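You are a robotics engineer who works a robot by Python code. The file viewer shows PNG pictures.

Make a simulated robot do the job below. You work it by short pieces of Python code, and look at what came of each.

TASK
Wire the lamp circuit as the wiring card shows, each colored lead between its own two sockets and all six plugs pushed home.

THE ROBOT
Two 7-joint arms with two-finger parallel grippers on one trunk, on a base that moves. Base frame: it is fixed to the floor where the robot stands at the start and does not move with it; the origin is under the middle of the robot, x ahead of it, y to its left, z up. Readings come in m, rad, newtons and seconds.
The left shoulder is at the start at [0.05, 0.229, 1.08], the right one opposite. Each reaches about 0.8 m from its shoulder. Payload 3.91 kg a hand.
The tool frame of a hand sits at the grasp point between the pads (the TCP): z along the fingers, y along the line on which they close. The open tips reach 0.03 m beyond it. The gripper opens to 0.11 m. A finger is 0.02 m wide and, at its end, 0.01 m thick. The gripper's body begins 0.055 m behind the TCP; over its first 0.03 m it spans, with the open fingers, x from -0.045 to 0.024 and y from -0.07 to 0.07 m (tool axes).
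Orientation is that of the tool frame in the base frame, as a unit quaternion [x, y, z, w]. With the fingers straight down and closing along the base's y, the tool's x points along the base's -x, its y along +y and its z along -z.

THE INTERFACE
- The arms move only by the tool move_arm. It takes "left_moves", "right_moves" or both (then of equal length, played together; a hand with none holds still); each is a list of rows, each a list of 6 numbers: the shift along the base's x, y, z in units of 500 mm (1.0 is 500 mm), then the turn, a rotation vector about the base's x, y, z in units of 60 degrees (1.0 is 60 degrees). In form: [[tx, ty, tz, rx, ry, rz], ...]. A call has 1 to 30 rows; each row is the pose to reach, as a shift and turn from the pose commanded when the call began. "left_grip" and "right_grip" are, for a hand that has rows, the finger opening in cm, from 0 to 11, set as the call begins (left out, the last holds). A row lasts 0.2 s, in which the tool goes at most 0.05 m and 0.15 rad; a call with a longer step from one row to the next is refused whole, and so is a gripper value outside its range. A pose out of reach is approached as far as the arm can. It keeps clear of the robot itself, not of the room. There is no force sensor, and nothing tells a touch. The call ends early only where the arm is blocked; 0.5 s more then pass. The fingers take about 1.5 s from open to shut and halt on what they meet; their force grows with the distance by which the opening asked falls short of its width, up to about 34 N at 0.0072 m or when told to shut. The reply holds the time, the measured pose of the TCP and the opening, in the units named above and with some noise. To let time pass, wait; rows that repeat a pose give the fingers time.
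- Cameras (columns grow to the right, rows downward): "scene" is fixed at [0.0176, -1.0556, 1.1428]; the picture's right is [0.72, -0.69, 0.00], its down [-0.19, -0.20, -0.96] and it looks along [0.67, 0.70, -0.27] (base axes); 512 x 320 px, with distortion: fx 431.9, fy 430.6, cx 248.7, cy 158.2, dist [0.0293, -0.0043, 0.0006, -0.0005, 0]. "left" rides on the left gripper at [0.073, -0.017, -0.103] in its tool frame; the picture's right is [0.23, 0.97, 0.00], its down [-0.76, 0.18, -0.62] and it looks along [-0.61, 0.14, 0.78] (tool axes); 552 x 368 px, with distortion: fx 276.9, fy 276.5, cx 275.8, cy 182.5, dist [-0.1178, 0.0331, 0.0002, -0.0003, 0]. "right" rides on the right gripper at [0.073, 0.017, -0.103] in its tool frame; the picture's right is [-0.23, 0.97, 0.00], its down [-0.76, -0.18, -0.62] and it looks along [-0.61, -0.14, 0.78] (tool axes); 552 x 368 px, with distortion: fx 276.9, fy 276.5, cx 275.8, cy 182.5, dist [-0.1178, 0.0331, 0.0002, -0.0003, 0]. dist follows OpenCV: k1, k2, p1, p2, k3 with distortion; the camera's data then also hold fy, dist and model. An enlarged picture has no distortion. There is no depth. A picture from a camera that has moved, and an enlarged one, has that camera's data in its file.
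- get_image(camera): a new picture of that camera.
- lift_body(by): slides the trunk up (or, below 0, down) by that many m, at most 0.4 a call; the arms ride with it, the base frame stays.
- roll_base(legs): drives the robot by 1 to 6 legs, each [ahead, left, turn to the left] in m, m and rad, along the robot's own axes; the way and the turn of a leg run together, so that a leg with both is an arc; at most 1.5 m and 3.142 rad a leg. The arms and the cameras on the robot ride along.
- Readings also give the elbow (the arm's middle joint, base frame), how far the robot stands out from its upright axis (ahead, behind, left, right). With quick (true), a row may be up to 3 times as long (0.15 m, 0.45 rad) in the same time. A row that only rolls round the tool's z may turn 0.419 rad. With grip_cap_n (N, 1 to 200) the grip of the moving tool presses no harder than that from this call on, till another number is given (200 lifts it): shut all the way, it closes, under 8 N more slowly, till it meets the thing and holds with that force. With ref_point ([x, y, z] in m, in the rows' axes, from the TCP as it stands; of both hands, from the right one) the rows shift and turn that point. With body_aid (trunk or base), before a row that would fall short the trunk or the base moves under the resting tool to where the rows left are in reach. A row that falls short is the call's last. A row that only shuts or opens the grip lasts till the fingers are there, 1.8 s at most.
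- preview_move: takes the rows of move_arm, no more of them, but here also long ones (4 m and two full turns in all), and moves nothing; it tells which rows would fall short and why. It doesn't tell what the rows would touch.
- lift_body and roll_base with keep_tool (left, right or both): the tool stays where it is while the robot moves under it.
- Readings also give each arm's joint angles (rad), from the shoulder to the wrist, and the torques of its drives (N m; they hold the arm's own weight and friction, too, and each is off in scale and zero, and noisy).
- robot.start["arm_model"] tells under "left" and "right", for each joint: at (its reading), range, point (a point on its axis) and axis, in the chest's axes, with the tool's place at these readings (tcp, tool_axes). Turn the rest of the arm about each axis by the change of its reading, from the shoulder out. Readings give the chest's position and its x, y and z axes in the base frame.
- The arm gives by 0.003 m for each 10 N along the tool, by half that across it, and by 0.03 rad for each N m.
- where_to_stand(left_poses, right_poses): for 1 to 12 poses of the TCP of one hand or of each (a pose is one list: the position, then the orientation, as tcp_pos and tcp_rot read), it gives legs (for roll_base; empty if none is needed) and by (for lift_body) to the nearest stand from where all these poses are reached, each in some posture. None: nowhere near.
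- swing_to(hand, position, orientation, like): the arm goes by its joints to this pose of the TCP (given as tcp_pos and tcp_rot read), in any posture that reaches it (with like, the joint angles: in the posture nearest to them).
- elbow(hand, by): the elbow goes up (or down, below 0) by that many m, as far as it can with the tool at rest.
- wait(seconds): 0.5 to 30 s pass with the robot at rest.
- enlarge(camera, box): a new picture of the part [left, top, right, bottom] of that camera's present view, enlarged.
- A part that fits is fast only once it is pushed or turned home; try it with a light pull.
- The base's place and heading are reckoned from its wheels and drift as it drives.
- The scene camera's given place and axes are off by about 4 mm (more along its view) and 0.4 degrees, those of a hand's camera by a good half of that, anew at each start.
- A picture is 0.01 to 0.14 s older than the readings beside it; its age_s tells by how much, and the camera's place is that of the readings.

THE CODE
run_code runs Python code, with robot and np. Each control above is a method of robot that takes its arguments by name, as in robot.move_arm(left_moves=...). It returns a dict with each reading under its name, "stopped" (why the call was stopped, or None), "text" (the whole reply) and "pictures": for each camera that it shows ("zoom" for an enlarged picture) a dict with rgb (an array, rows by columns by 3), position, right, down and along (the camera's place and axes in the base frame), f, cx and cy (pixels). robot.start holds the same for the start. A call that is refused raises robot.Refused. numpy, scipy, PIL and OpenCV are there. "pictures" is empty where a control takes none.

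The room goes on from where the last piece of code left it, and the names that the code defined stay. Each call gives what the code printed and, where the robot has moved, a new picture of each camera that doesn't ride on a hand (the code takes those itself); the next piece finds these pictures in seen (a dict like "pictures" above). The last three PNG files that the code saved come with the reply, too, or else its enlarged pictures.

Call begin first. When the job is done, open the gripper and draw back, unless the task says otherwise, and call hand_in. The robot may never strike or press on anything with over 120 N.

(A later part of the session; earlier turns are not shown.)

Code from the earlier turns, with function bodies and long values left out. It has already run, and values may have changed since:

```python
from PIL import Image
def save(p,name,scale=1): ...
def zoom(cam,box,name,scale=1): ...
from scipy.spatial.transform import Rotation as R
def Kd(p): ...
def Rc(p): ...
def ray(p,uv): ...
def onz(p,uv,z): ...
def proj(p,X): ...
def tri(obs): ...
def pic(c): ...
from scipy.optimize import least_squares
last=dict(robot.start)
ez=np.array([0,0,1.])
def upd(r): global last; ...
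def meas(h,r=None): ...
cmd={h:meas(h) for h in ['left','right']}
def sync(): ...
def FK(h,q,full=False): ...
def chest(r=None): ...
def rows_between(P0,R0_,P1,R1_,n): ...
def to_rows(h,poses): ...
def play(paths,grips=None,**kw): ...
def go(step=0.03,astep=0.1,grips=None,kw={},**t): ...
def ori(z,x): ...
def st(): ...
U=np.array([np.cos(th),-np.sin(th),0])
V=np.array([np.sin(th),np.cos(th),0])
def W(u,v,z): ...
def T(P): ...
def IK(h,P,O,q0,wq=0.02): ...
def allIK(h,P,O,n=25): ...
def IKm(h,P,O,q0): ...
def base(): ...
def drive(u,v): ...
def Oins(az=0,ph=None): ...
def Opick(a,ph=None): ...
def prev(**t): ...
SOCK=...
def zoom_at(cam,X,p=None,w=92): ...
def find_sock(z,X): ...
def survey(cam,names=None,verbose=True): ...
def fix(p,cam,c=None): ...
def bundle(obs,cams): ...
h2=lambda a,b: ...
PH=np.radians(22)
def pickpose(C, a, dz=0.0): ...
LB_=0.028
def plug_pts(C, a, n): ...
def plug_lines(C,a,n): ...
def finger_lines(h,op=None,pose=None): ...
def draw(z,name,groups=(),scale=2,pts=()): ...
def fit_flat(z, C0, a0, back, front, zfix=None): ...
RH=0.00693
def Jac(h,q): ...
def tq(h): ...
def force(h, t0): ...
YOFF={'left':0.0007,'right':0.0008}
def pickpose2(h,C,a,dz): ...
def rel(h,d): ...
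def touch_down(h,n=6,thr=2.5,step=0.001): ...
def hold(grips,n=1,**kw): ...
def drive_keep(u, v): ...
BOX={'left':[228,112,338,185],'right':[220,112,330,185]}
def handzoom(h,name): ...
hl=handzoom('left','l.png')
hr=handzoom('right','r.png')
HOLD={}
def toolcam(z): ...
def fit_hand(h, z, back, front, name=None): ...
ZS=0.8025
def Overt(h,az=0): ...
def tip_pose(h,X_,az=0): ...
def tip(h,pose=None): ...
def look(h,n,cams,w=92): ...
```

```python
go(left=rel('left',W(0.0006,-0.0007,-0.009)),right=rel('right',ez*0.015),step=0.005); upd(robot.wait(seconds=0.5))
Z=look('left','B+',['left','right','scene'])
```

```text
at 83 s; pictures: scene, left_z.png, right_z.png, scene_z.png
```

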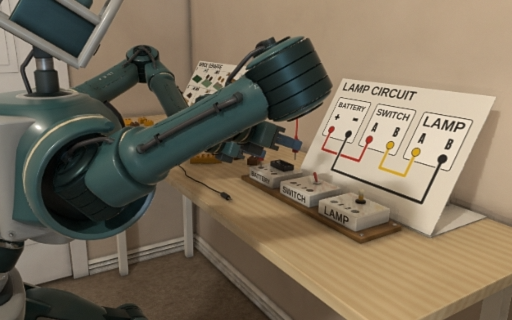

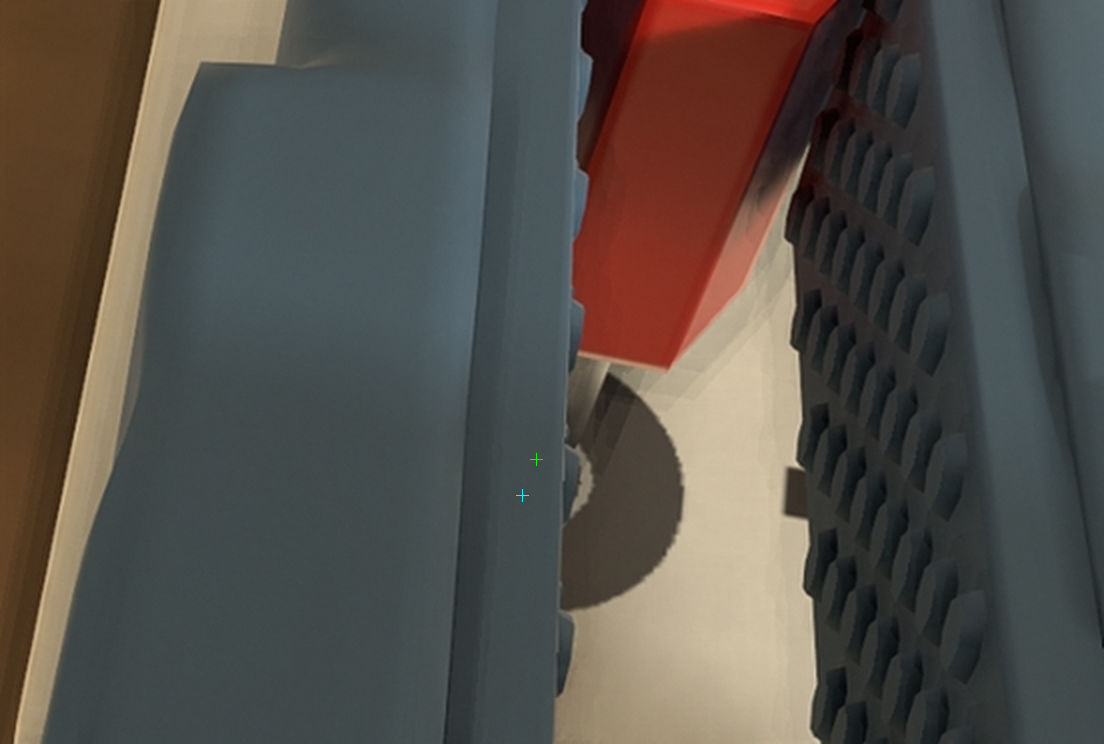

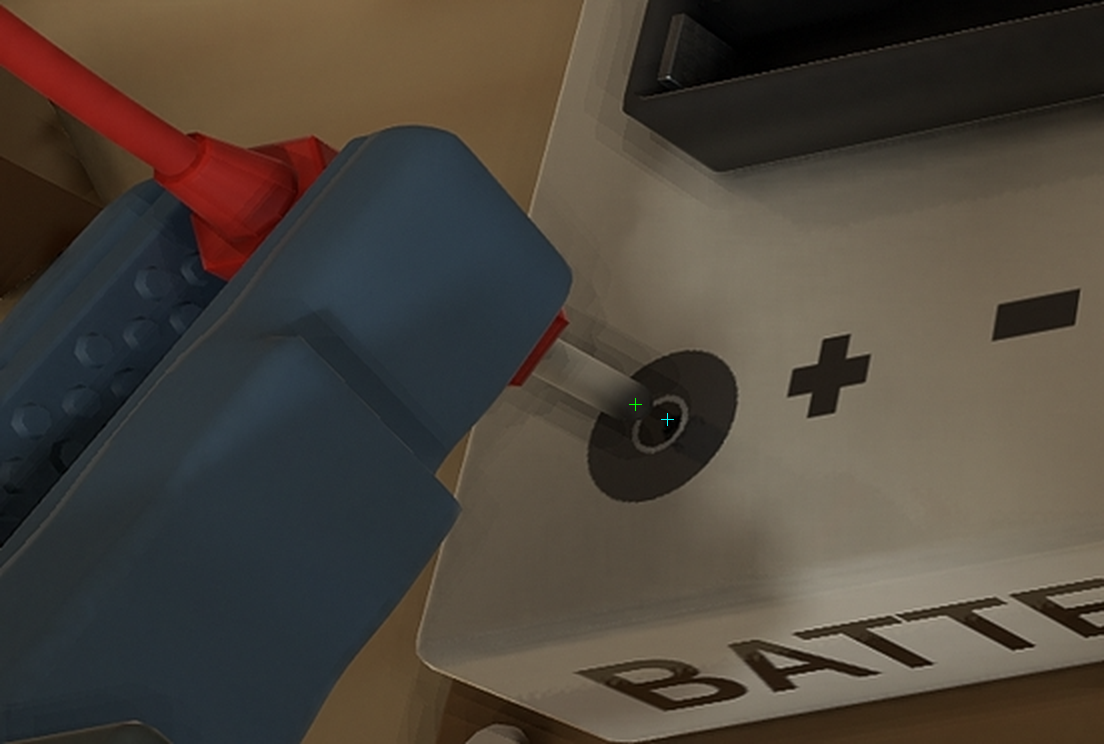

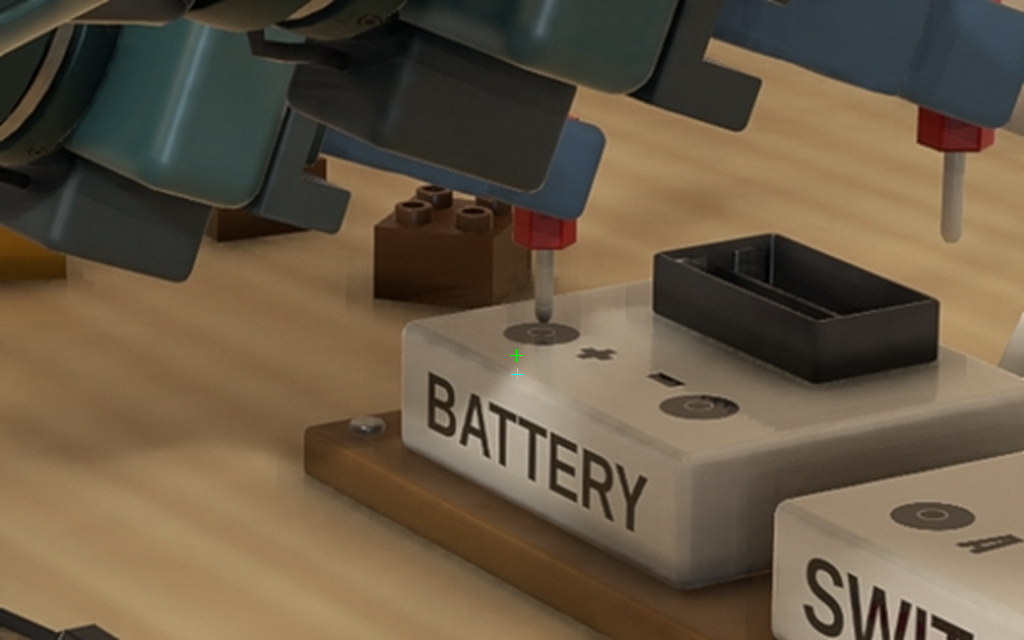

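```python
def offset(n,Z,clicks):
    A=[];b=[]
    for c,(t,s) in clicks.items():
        z=Z[c]; X0=SOCK[n]; J=np.array([(proj(z,X0+d*1e-3)-proj(z,X0)) for d in (U,V,ez)]).T*2
        w={'scene':1/1.2}.get(c,1/4)
        A.append(J*w); b.append((np.array(t,float)-s)*w)
    A=np.vstack(A);b=np.concatenate(b); d=np.linalg.lstsq(A,b,rcond=None)[0]
    print('tip - socket (u,v,z) mm',d.round(2),'res',(A@d-b).round(2)); return W(*d)/1000
d=offset('B+',Z,{'left':((536,459),(546,483)),'right':((640,405),(660,423)),'scene':((543,322),(541,333))})
```

```text
tip - socket (u,v,z) mm [0.71 0.84 1.94] res [ 0.76 -1.77  0.07  1.38 -1.1   0.86]
at 83 s; pictures: none, as the robot has not moved
```

```python
go(left=rel('left',W(-0.0006,-0.0007,0.0)))
go(left=rel('left',-ez*0.001)); T0={'left':tq('left')}; zstart={'left':cmd['left'][0][2]}
def feed(h,n,step=0.0015,fmax=8):
    for i in range(n):
        go(**{h:rel(h,-ez*step)}); F=force(h,T0[h])
        print(h,'cmd mm',round((zstart[h]-cmd[h][0][2])*1000,1),'tip-z',round((tip(h)[2]-ZS)*1000,1),'F',F.round(1),last[h+'_opening'])
        if F[2]>fmax: break
feed('left',7)
Z=look('left','B+',['left','right','scene'])
```

```text
left cmd mm 1.5 tip-z 0.2 F [-0.7 -0.1  0.4] 0.0127
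left cmd mm 3.0 tip-z -1.5 F [ 0.4 -0.3 -0. ] 0.0127
left cmd mm 4.5 tip-z -2.2 F [1.1 0.5 1. ] 0.0127
left cmd mm 6.0 tip-z -3.9 F [0.1 0.7 1. ] 0.0127
left cmd mm 7.5 tip-z -4.4 F [-1.6  1.6  1.8] 0.0127
left cmd mm 9.0 tip-z -4.9 F [-1.   1.8  2.7] 0.0127
left cmd mm 10.5 tip-z -7.5 F [-0.9  3.2  2.5] 0.0127
at 87 s; pictures: scene, left_z.png, right_z.png, scene_z.png
```

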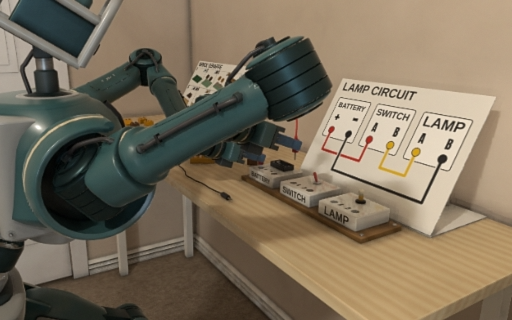

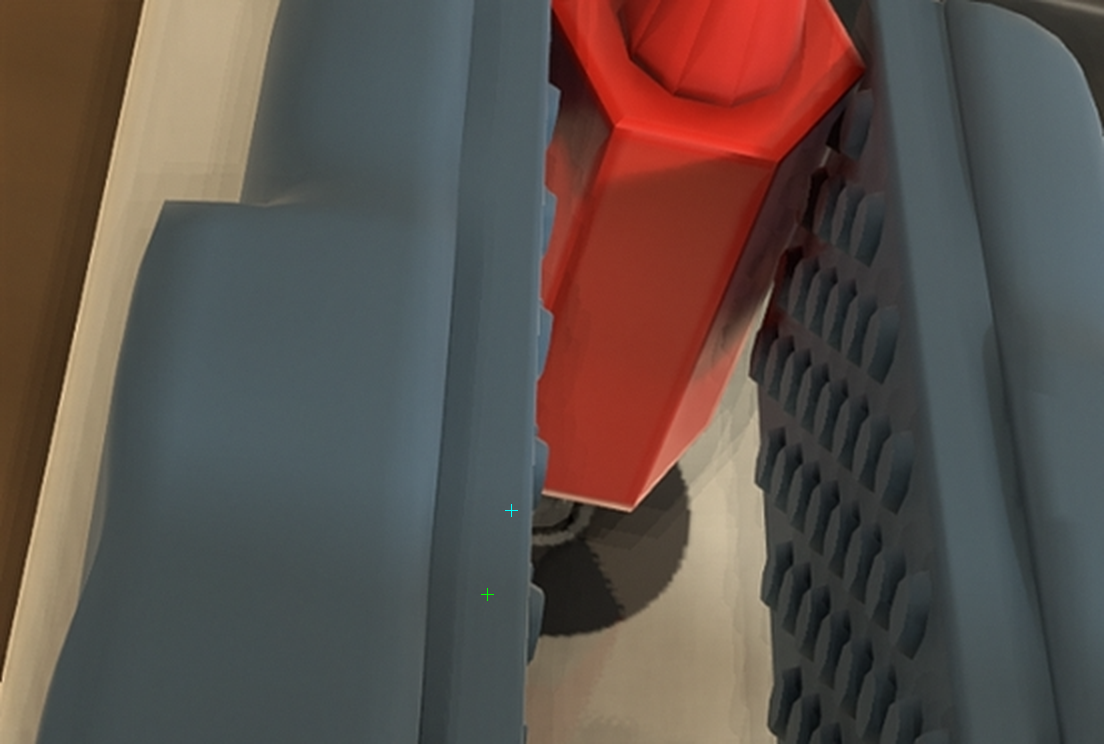

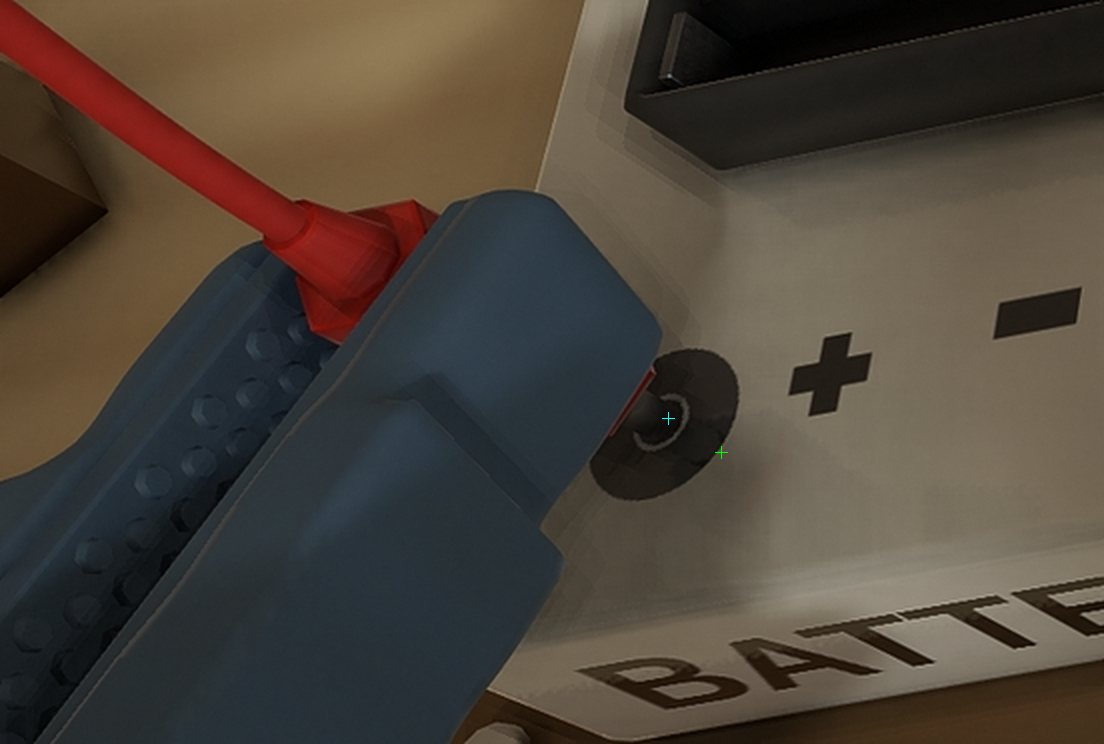

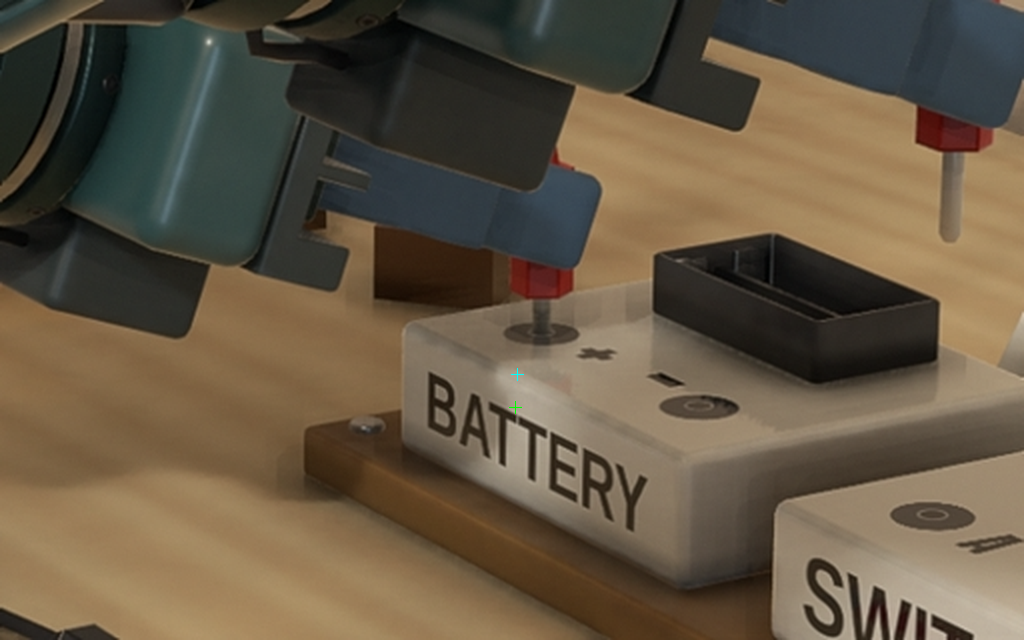

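```python
go(left=rel('left',W(0,0.0005,0.0)))
feed('left',9,fmax=14)
Z=look('left','B+',['left','scene'])
```

```text
left cmd mm 12.0 tip-z -8.8 F [1.7 0.6 1.9] 0.0127
left cmd mm 13.5 tip-z -9.7 F [0.4 1.  2.1] 0.0127
left cmd mm 15.0 tip-z -10.7 F [-2.1  1.7  5.1] 0.0127
left cmd mm 16.5 tip-z -10.2 F [-0.2  1.6  5.8] 0.0127
left cmd mm 18.0 tip-z -11.8 F [-1.9  1.9  7.3] 0.0127
left cmd mm 19.5 tip-z -12.1 F [-1.5  2.5  9.1] 0.0127
left cmd mm 21.0 tip-z -16.2 F [0.3 1.8 6.9] 0.0127
left cmd mm 22.5 tip-z -16.7 F [-0.6  1.9  7.2] 0.0127
left cmd mm 24.0 tip-z -16.7 F [-2.7  2.7 11.1] 0.0127
at 92 s; pictures: scene, left_z.png, scene_z.png
```

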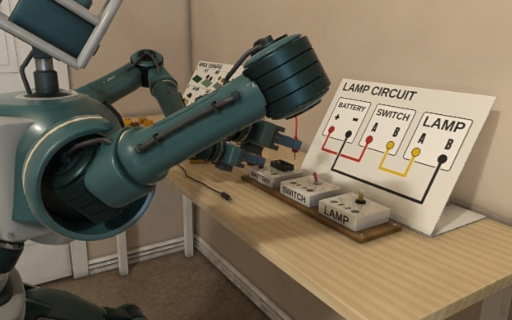

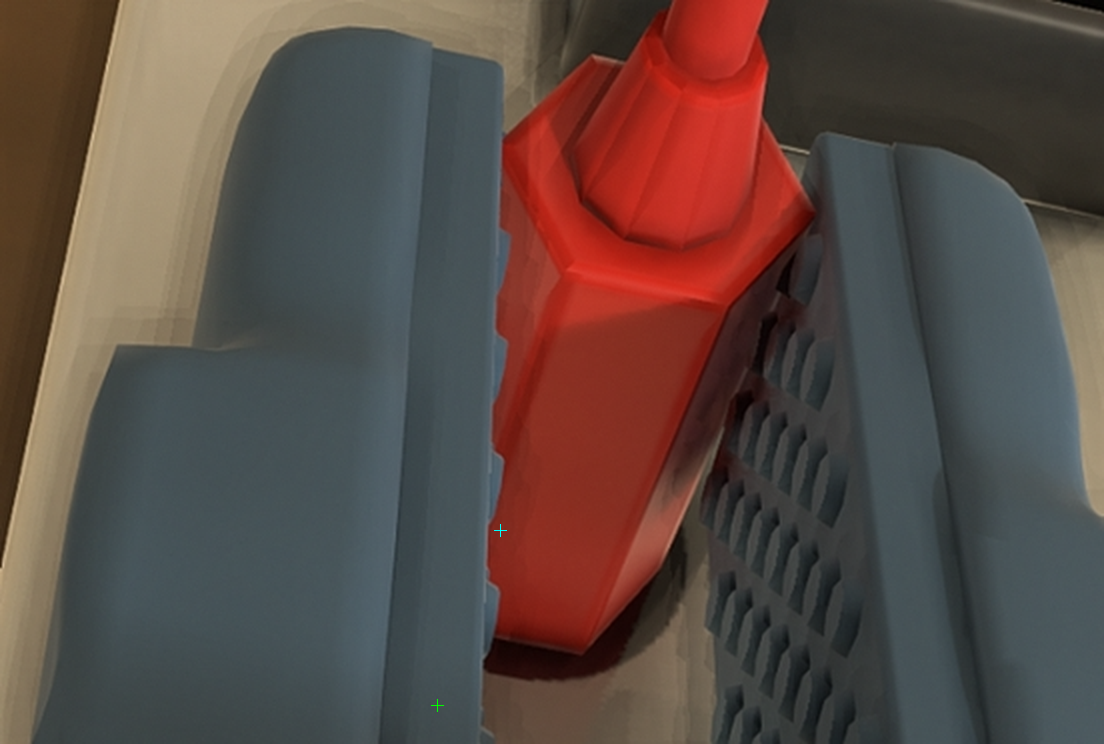

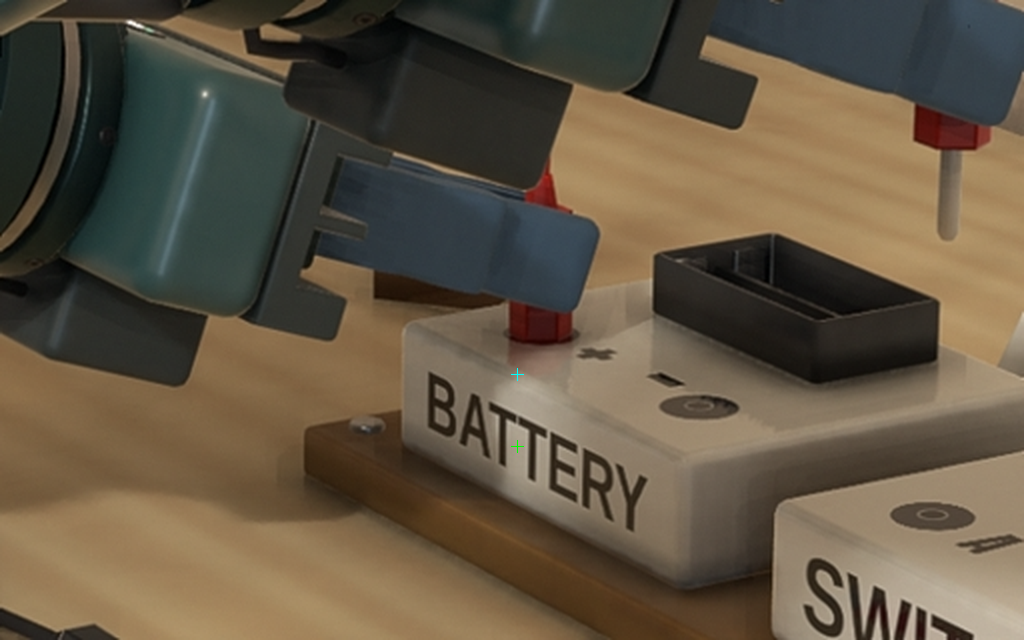

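```python
feed('left',3,fmax=15)
Z=look('left','B+',['scene']); Image.open('scene_z.png').save('s1.png')
def unload(h,target=-2.0,n=10):
    for i in range(n):
        F=force(h,T0[h])
        if F[2]<target+0.7: break
        dz=float(np.clip((F[2]-target)*0.00035,0.0007,0.003))
        go(**{h:rel(h,ez*dz)}); print(h,'cmd mm',round((zstart[h]-cmd[h][0][2])*1000,1),'tip-z',round((tip(h)[2]-ZS)*1000,1),'F',force(h,T0[h]).round(1))
unload('left',-3)
Z=look('left','B+',['scene']); Image.open('scene_z.png').save('s2.png')
```

```text
OFF left [-0.0004  0.0008  0.0064] 0.016002816892546352
clock: 92.3
left_tcp_pos: [0.7625, -0.2831, 0.8304]
left_tcp_rot: [0.815, -0.08, 0.57, 0.061]
left_opening: 0.0128
left_joint angles: [1.998, 0.365, -2.133, 2.173, -2.663, 1.461, 2.117]
left_joint torques: [6.11, -2.68, 1.9, -0.31, 0.67, -1.17, -0.06]
left_elbow: [0.6447, 0.006, 1.0481]
right_tcp_pos: [0.675, -0.4721, 0.9263]
right_tcp_rot: [0.824, -0.088, 0.556, 0.059]
right_opening: 0.0128
right_joint angles: [2.297, 0.723, -2.033, 2.421, -2.388, 1.388, 1.869]
right_joint torques: [9.34, -1.84, 4.71, -3.27, -0.93, 0.41, 0.1]
right_elbow: [0.4062, -0.7074, 1.0902]
left joints allow a turn abo
left cmd mm 25.5 tip-z -16.8 F [-2.6  3.1 13.2] 0.0128
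OFF left [-0.0005  0.0007  0.0078] 0.02132576114636978
clock: 92.7
left_tcp_pos: [0.7624, -0.2832, 0.8303]
left_tcp_rot: [0.813, -0.081, 0.573, 0.062]
left_opening: 0.0128
left_joint angles: [1.995, 0.363, -2.135, 2.173, -2.67, 1.466, 2.121]
left_joint torques: [4.59, -2.92, 1.09, 0.28, 1.15, -1.62, -0.09]
left_elbow: [0.6433, 0.0057, 1.0449]
right_tcp_pos: [0.6748, -0.4721, 0.9264]
right_tcp_rot: [0.824, -0.088, 0.556, 0.059]
right_opening: 0.0128
right_joint angles: [2.297, 0.723, -2.033, 2.421, -2.388, 1.388, 1.869]
right_joint torques: [9.42, -2.06, 4.76, -3.35, -0.97, 0.43, 0.12]
right_elbow: [0.4062, -0.7074, 1.0902]
left joints allow a turn
left cmd mm 27.0 tip-z -16.7 F [-2.4  3.6 16.6] 0.0128
left cmd mm 24.0 tip-z -16.8 F [ 0.1  2.8 10.4]
left cmd mm 21.0 tip-z -16.8 F [0.5 1.7 5.4]
left cmd mm 18.1 tip-z -16.8 F [ 3.  -0.4 -0.9]
left cmd mm 17.3 tip-z -17.8 F [ 2.5 -1.  -5.2]
at 94 s; pictures: scene, s1.png, scene_z.png, s2.png
```

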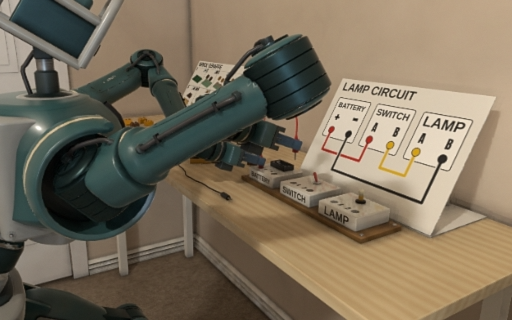

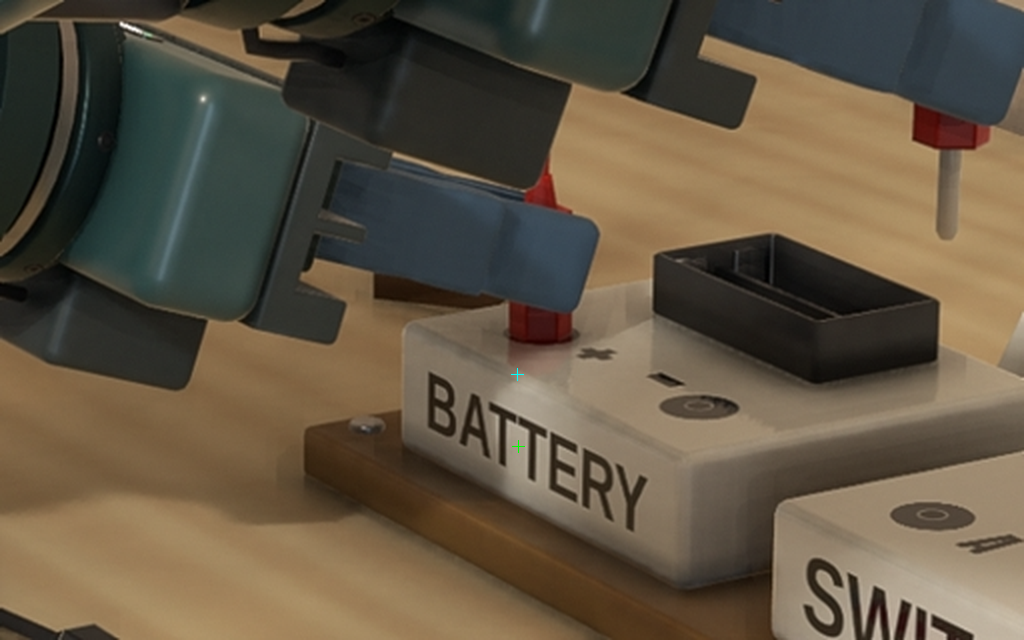

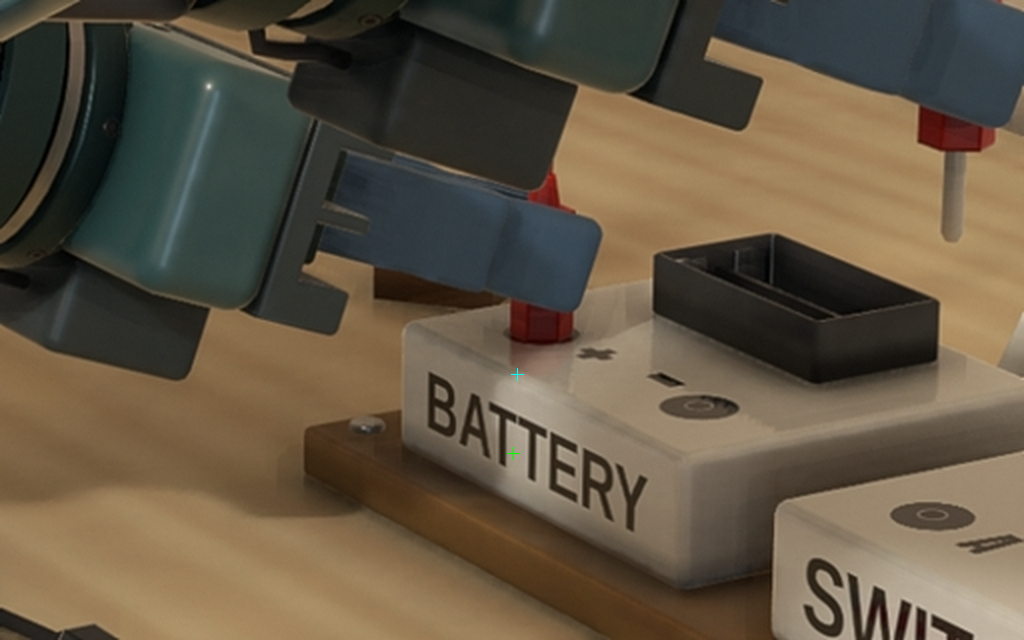

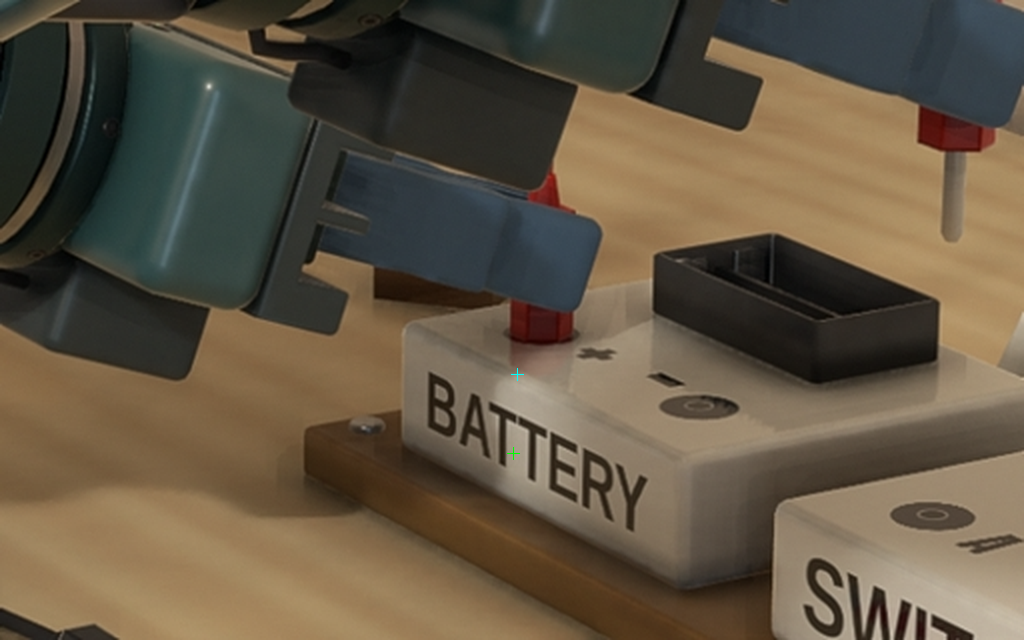

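```python
TOL=[0.006]
def play(paths,grips=None,**kw):
    n=len(next(iter(paths.values()))); r=None
    for s in range(0,n,30):
        a={h+'_moves':to_rows(h,p[s:s+30]) for h,p in paths.items()}
        if grips and s==0:
            for h,g in grips.items(): a[h+'_grip']=g
        r=upd(robot.move_arm(**a,**kw))
        bad=False
        for h,p in paths.items():
            cmd[h]=p[s:s+30][-1]
            P,Q=meas(h); e=np.linalg.norm(P-cmd[h][0]); ea=(Q*cmd[h][1].inv()).magnitude()
            if e>0.012 or ea>0.05: print('OFF',h,P-cmd[h][0],ea); bad=True
        if r.get('stopped') or bad:
            print(r['text'][:900]); raise RuntimeError('move fell short')
    return r
def release(h,press=0.005):
    go(**{h:rel(h,-ez*press)},step=0.0025); print('F',force(h,T0[h]).round(1))
    go(**{h:rel(h,ez*0.003)}); print('F',force(h,T0[h]).round(1))
    hold({h:2.8}); upd(robot.wait(seconds=0.5))
    zt_=cmd[h][1].as_matrix()[:,2]
    go(**{h:rel(h,-zt_*0.04)},step=0.01)
release('left',0.006)
go(left=(W(0.745,-0.07,0.87),Oins(-10))); st()
save(pic('left'),'l.png',1.5)
Z=look('left','B+',['scene'])
```

```text
F [-3.5  2.1  6.6]
F [0.3 0.3 1.3]
left [ 0.7134 -0.2246  0.8716] open 0.0287 q [ 2.194  0.709 -2.149  2.491 -2.651  1.283  1.943] elbow [0.5951 0.1118 1.0684]
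right [ 0.6752 -0.4725  0.925 ] open 0.0128 q [ 2.299  0.724 -2.032  2.421 -2.384  1.386  1.868] elbow [ 0.4092 -0.7037  1.0867]
base [0.2597, -0.2444, -0.206] chest [0.2597, -0.2443, 0.9329] out [0.485, 0.295, 0.488, 0.49] t 98.9
at 99 s; pictures: scene, l.png, scene_z.png
```

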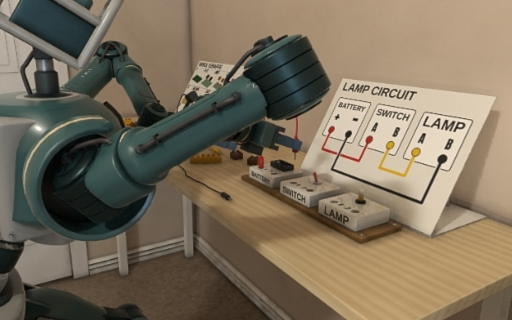

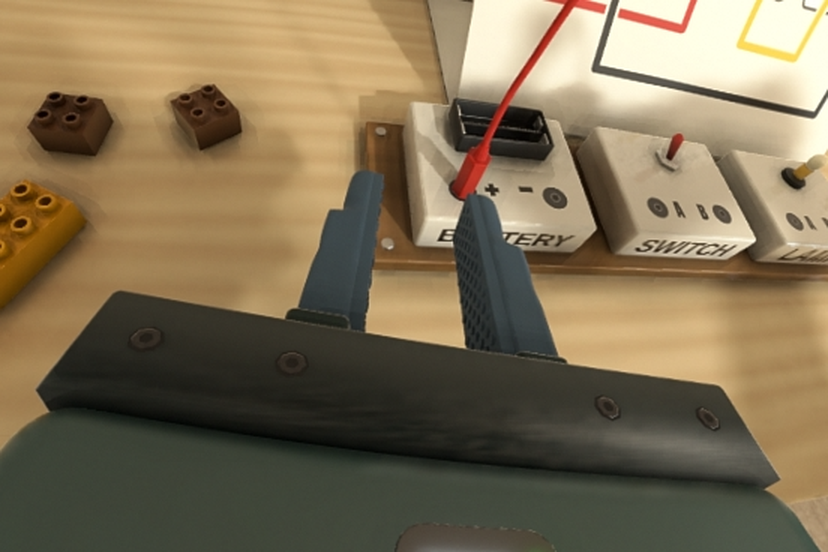

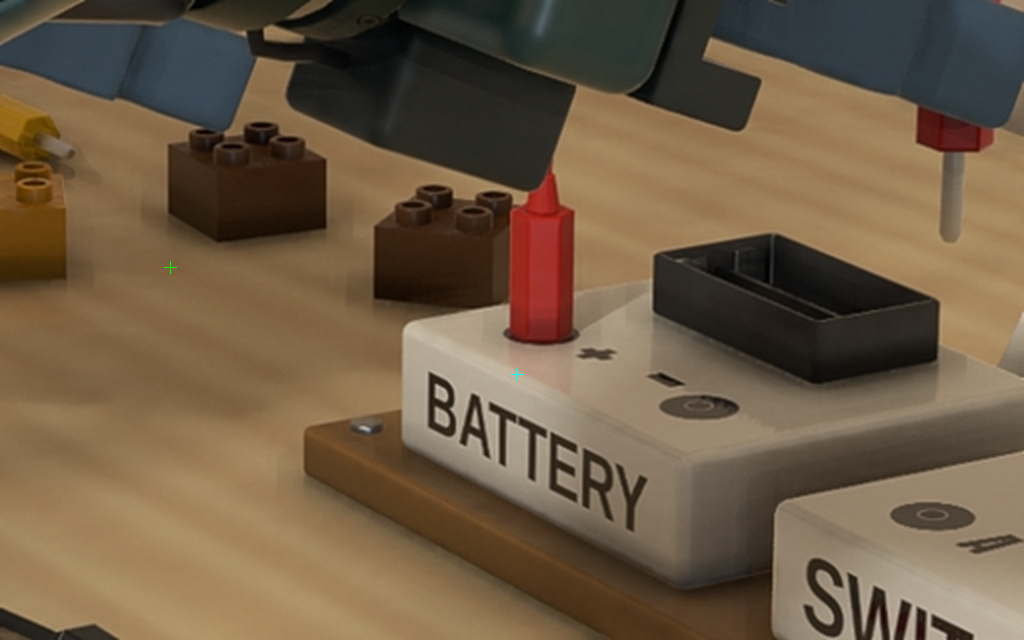

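```python
go(right=tip_pose('right',SOCK['SA']+ez*0.05))
go(right=tip_pose('right',SOCK['SA']+ez*0.012),step=0.015)
go(right=tip_pose('right',SOCK['SA']+ez*0.006),step=0.005); upd(robot.wait(seconds=0.5)); st()
print(T(tip('right')),T(SOCK['SA']))
Z=look('right','SA',['right','left','scene'])
```

```text
left [ 0.7137 -0.2246  0.8715] open 0.0287 q [ 2.192  0.705 -2.147  2.489 -2.651  1.288  1.946] elbow [0.598  0.1129 1.0729]
right [ 0.7336 -0.4209  0.8504] open 0.0128 q [ 2.046  0.429 -2.089  2.192 -2.59   1.429  2.04 ] elbow [ 0.4932 -0.6455  1.0576]
base [0.2597, -0.2444, -0.206] chest [0.2607, -0.2449, 0.9331] out [0.532, 0.295, 0.487, 0.409] t 102.2
[ 0.8293 -0.2594  0.8077] [ 0.8315 -0.2592  0.8025]
at 102 s; pictures: scene, right_z.png, left_z.png, scene_z.png
```

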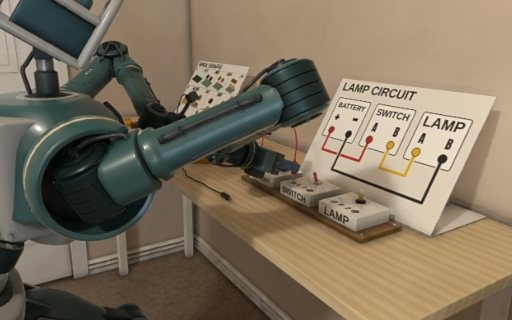

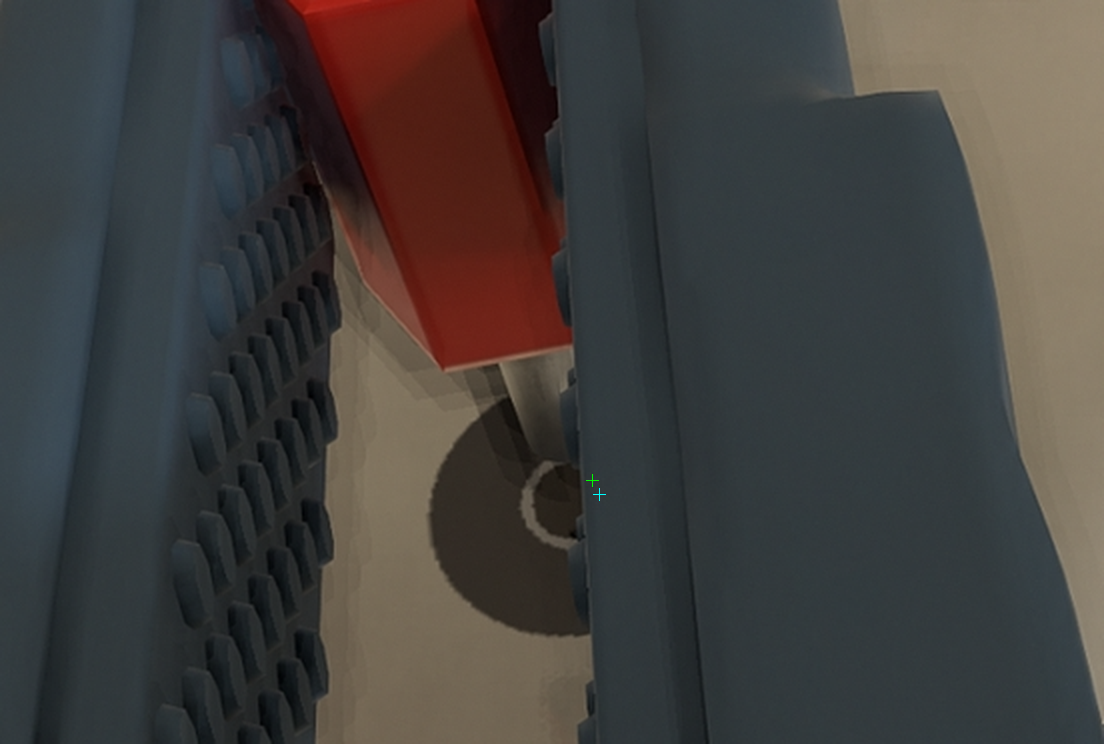

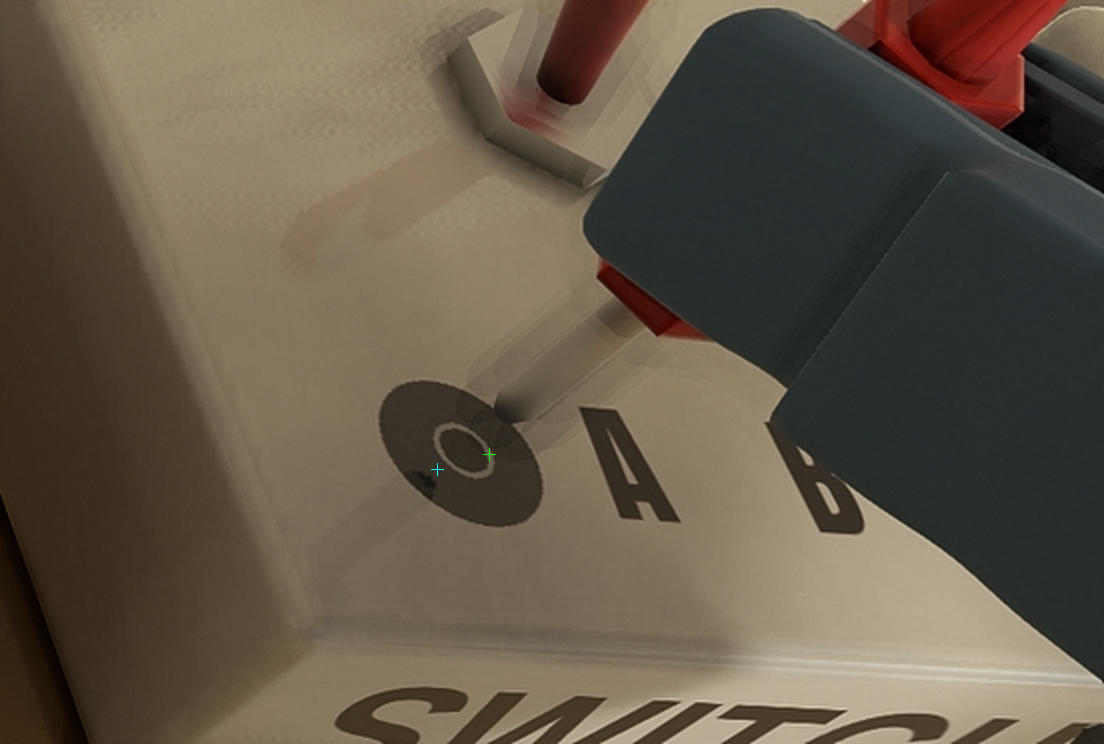

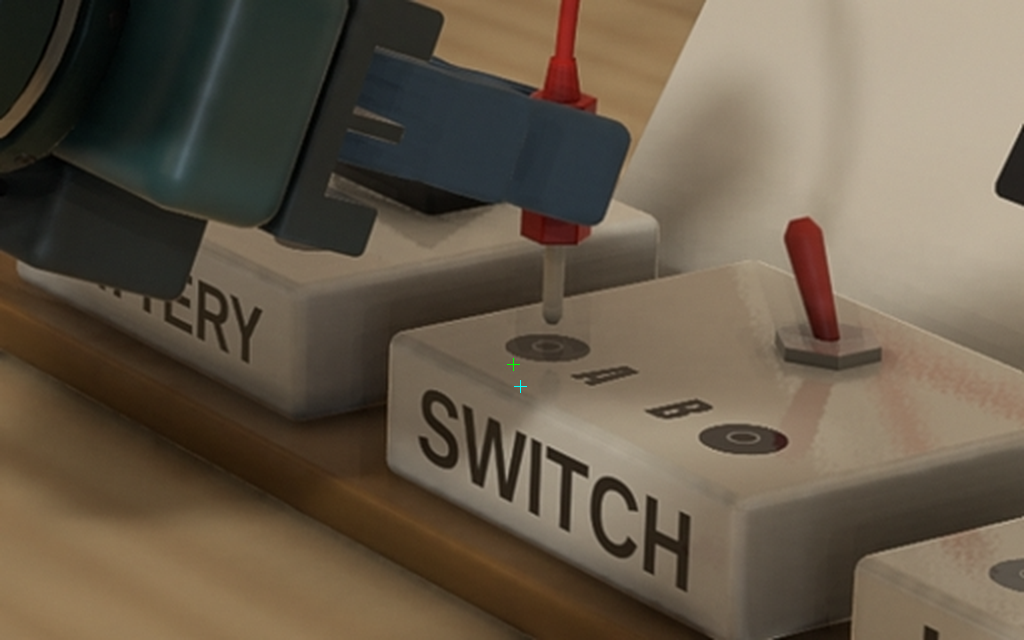

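```python
def nomcam(h):
    s=1 if h=='left' else -1
    return dict(position=np.array([0.073,-0.017*s,-0.103]),right=np.array([0.2265*s,0.974,0]),down=np.array([-0.7618,0.177*s,-0.6232]),along=np.array([-0.607,0.1413*s,0.782]))
def toolcam(z,h=None):
    h=h or z['cam']; q=dict(z); q.update(nomcam(h)); return q
def handzoom(h,name):
    z=zoom(h,BOX[h],name,2); z['cam']=h; return z
hr['cam']='right'
fit_hand('right',hr,[(392,192),(467,269),(606,248),(661,139),(581,62)],[(521,496),(585,567)])
hl['cam']='left'
fit_hand('left',hl,[(430,150),(483,260),(616,289),(691,212),None,(504,81)],[None,None,(496,578),(553,517)])
def look(h,n,cams,w=92):
    out={}
    for c in cams:
        z=zoom_at(c,SOCK[n]+ez*0.008,w=w if c!='scene' else 85)
        if z is None: print(c,'not in view'); continue
        if c==h:
            q=toolcam(z); draw(q,c+'_z.png',[],pts=[('lime',HOLD[h]['tip'])]); print('own tip px',(proj(q,HOLD[h]['tip'])*2+.5).round(0))
        else: draw(z,c+'_z.png')
        out[c]=z
    return out
d=offset('SA',Z,{'right':((567,442),(568,504)),'left':((506,412),(464,450)),'scene':((552,322),(546,346))})
go(right=rel('right',-d+ez*0.002)); upd(robot.wait(seconds=0.5))
Z=look('right','SA',['right','left','scene'])
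```

```text
right C [-0.0024  0.0008  0.0274] a [-0.9293  0.006   0.3694] pitch 21.7 yaw 0.3 n [-0.0033 -1.      0.0079] tip [-0.0322  0.001   0.0392] rms 0.93
left C [-0.0037  0.0019  0.0288] a [-0.9347 -0.0102  0.3552] pitch 20.8 yaw -0.6 n [ 0.0151 -0.9998  0.0111] tip [-0.0336  0.0016  0.0402] rms 1.3
tip - socket (u,v,z) mm [ 0.81 -0.81  5.04] res [-0.41  0.42  0.44 -0.26  0.41  0.17]
own tip px [558. 435.]
at 103 s; pictures: scene, right_z.png, left_z.png, scene_z.png
```

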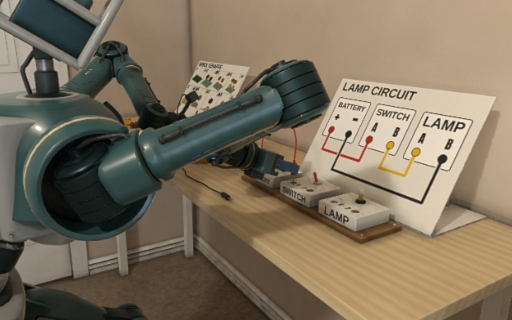

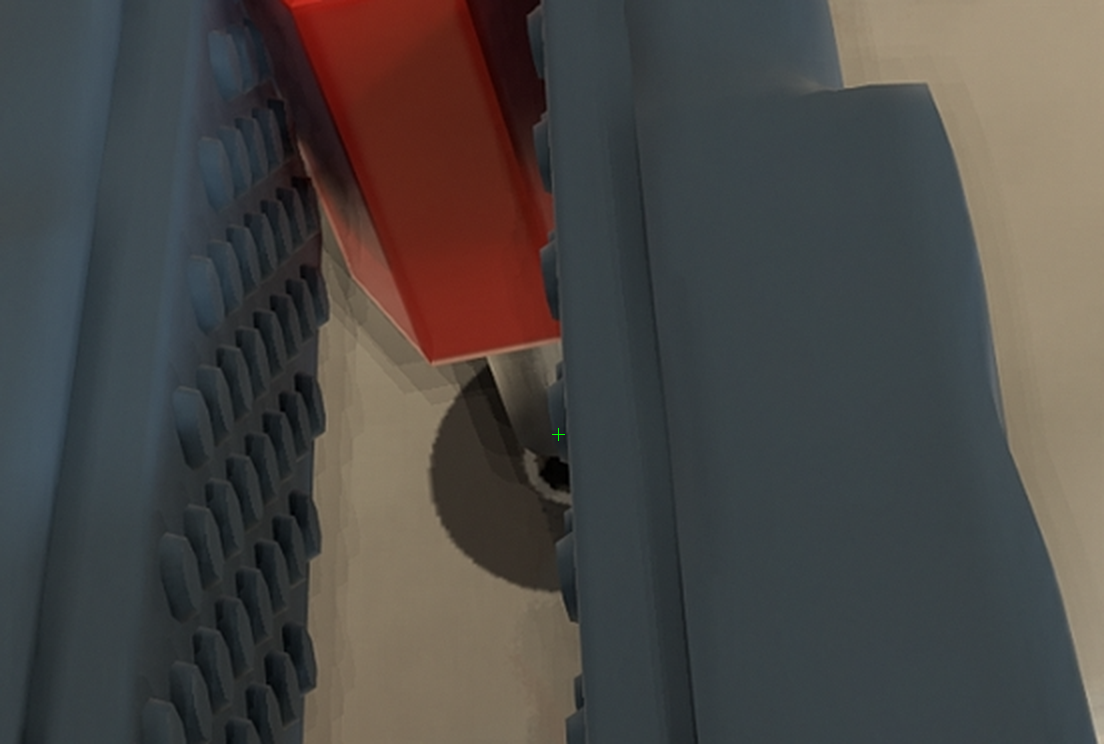

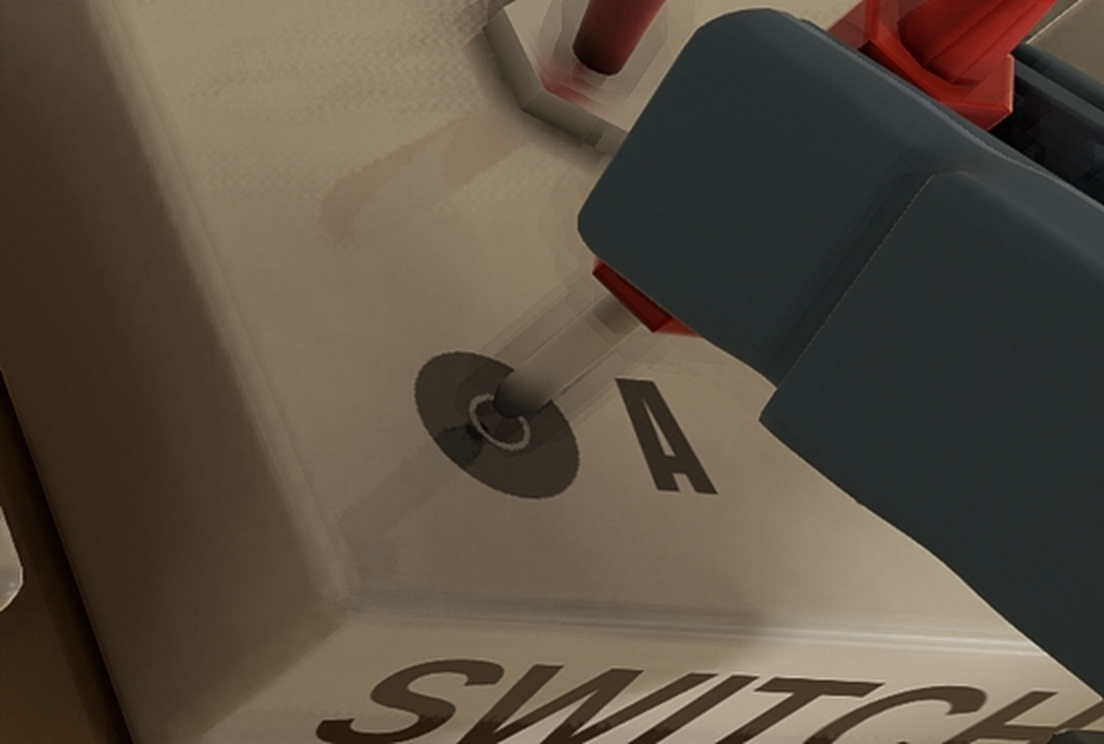

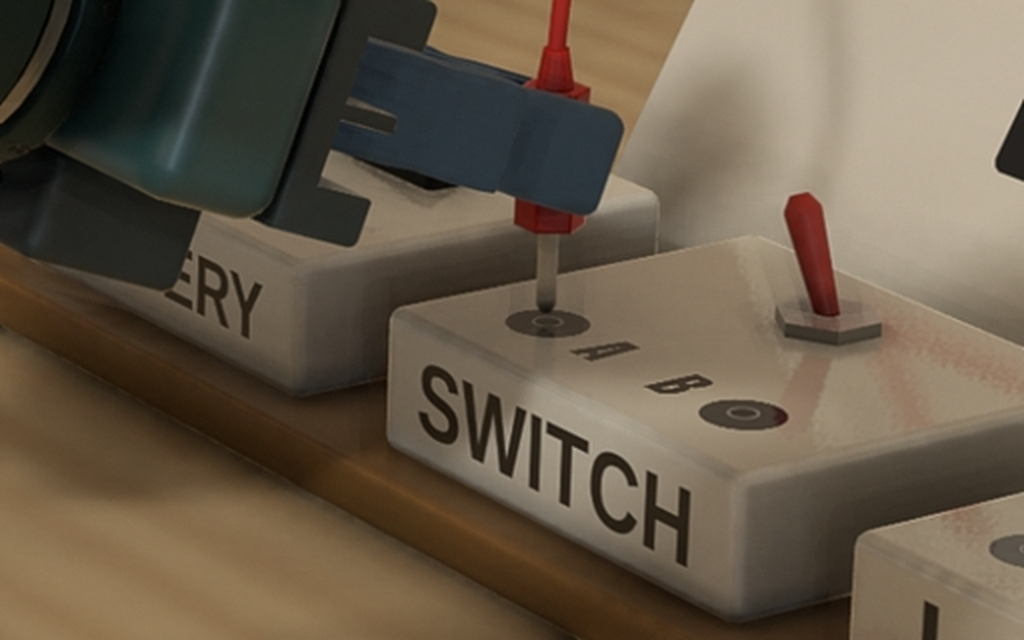

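```python
d=offset('SA',Z,{'right':((558,435),(570,459)),'left':((508,406),(500,421)),'scene':((546,310),(547,322))})
def insert(h,d,fmax=15):
    go(**{h:rel(h,np.r_[-d[:2],-(d[2]-0.001)])}); T0[h]=tq(h); zstart[h]=cmd[h][0][2]; z0=tip(h)[2]
    for i in range(22):
        F=force(h,T0[h]); lat=np.clip(W(F[0],F[1],0)*0.00012,-0.0004,0.0004) if (i>2 and np.hypot(F[0],F[1])>2) else np.zeros(3)
        go(**{h:rel(h,lat-ez*0.0015)}); F=force(h,T0[h]); dep=(z0-tip(h)[2])*1000-1
        print('cmd',round((zstart[h]-cmd[h][0][2])*1000,1),'depth',round(dep,1),'F',F.round(1),last[h+'_opening'])
        if dep<6 and F[2]>6: print('blocked early'); return False
        if F[2]>fmax: return True
    return True
insert('right',d)
Z=look('right','SA',['right','scene'])
```

```text
tip - socket (u,v,z) mm [0.22 0.47 2.18] res [-0.91  0.51  1.03 -0.35  0.63  0.55]
cmd 1.5 depth 1.3 F [-0.3 -0.  -0.1] 0.0128
cmd 3.0 depth 2.3 F [ 0.1  0.1 -0.2] 0.0128
cmd 4.5 depth 5.1 F [0.4 0.1 0.1] 0.0128
cmd 6.0 depth 5.9 F [-0.8 -0.4  1.4] 0.0128
cmd 7.5 depth 6.7 F [ 0.6 -0.1  1.8] 0.0128
cmd 9.0 depth 8.3 F [ 1.1 -0.1  3.5] 0.0128
cmd 10.5 depth 9.1 F [ 0.1 -0.4  2.8] 0.0128
cmd 12.0 depth 11.6 F [0.8 0.2 2.5] 0.0128
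cmd 13.5 depth 13.2 F [0.7 0.1 3.1] 0.0128
cmd 15.0 depth 13.6 F [ 1.2 -0.   3.9] 0.0128
cmd 16.5 depth 13.6 F [1.2 0.  5.4] 0.0128
cmd 18.0 depth 15.1 F [1.2 0.1 7.3] 0.0128
cmd 19.5 depth 15.7 F [ 0.4 -0.3  9.5] 0.0128
cmd 21.0 depth 17.3 F [ 1.  -0.5  7.5] 0.0128
cmd 22.5 depth 19.8 F [ 1.6 -0.4  7.1] 0.0128
cmd 24.0 depth 19.9 F [-0.  -1.   9.5] 0.0128
cmd 25.5 depth 19.9 F [ 0.4 -1.4 12.5] 0.0128
cmd 27.0 depth 19.9 F [ 0.2 -1.8 14.3] 0.0128
cmd 28.5 depth 19.9 F [-0.2 -1.8 17.7] 0.0128
own tip px [642. 681.]
at 113 s; pictures: scene, right_z.png, scene_z.png
```

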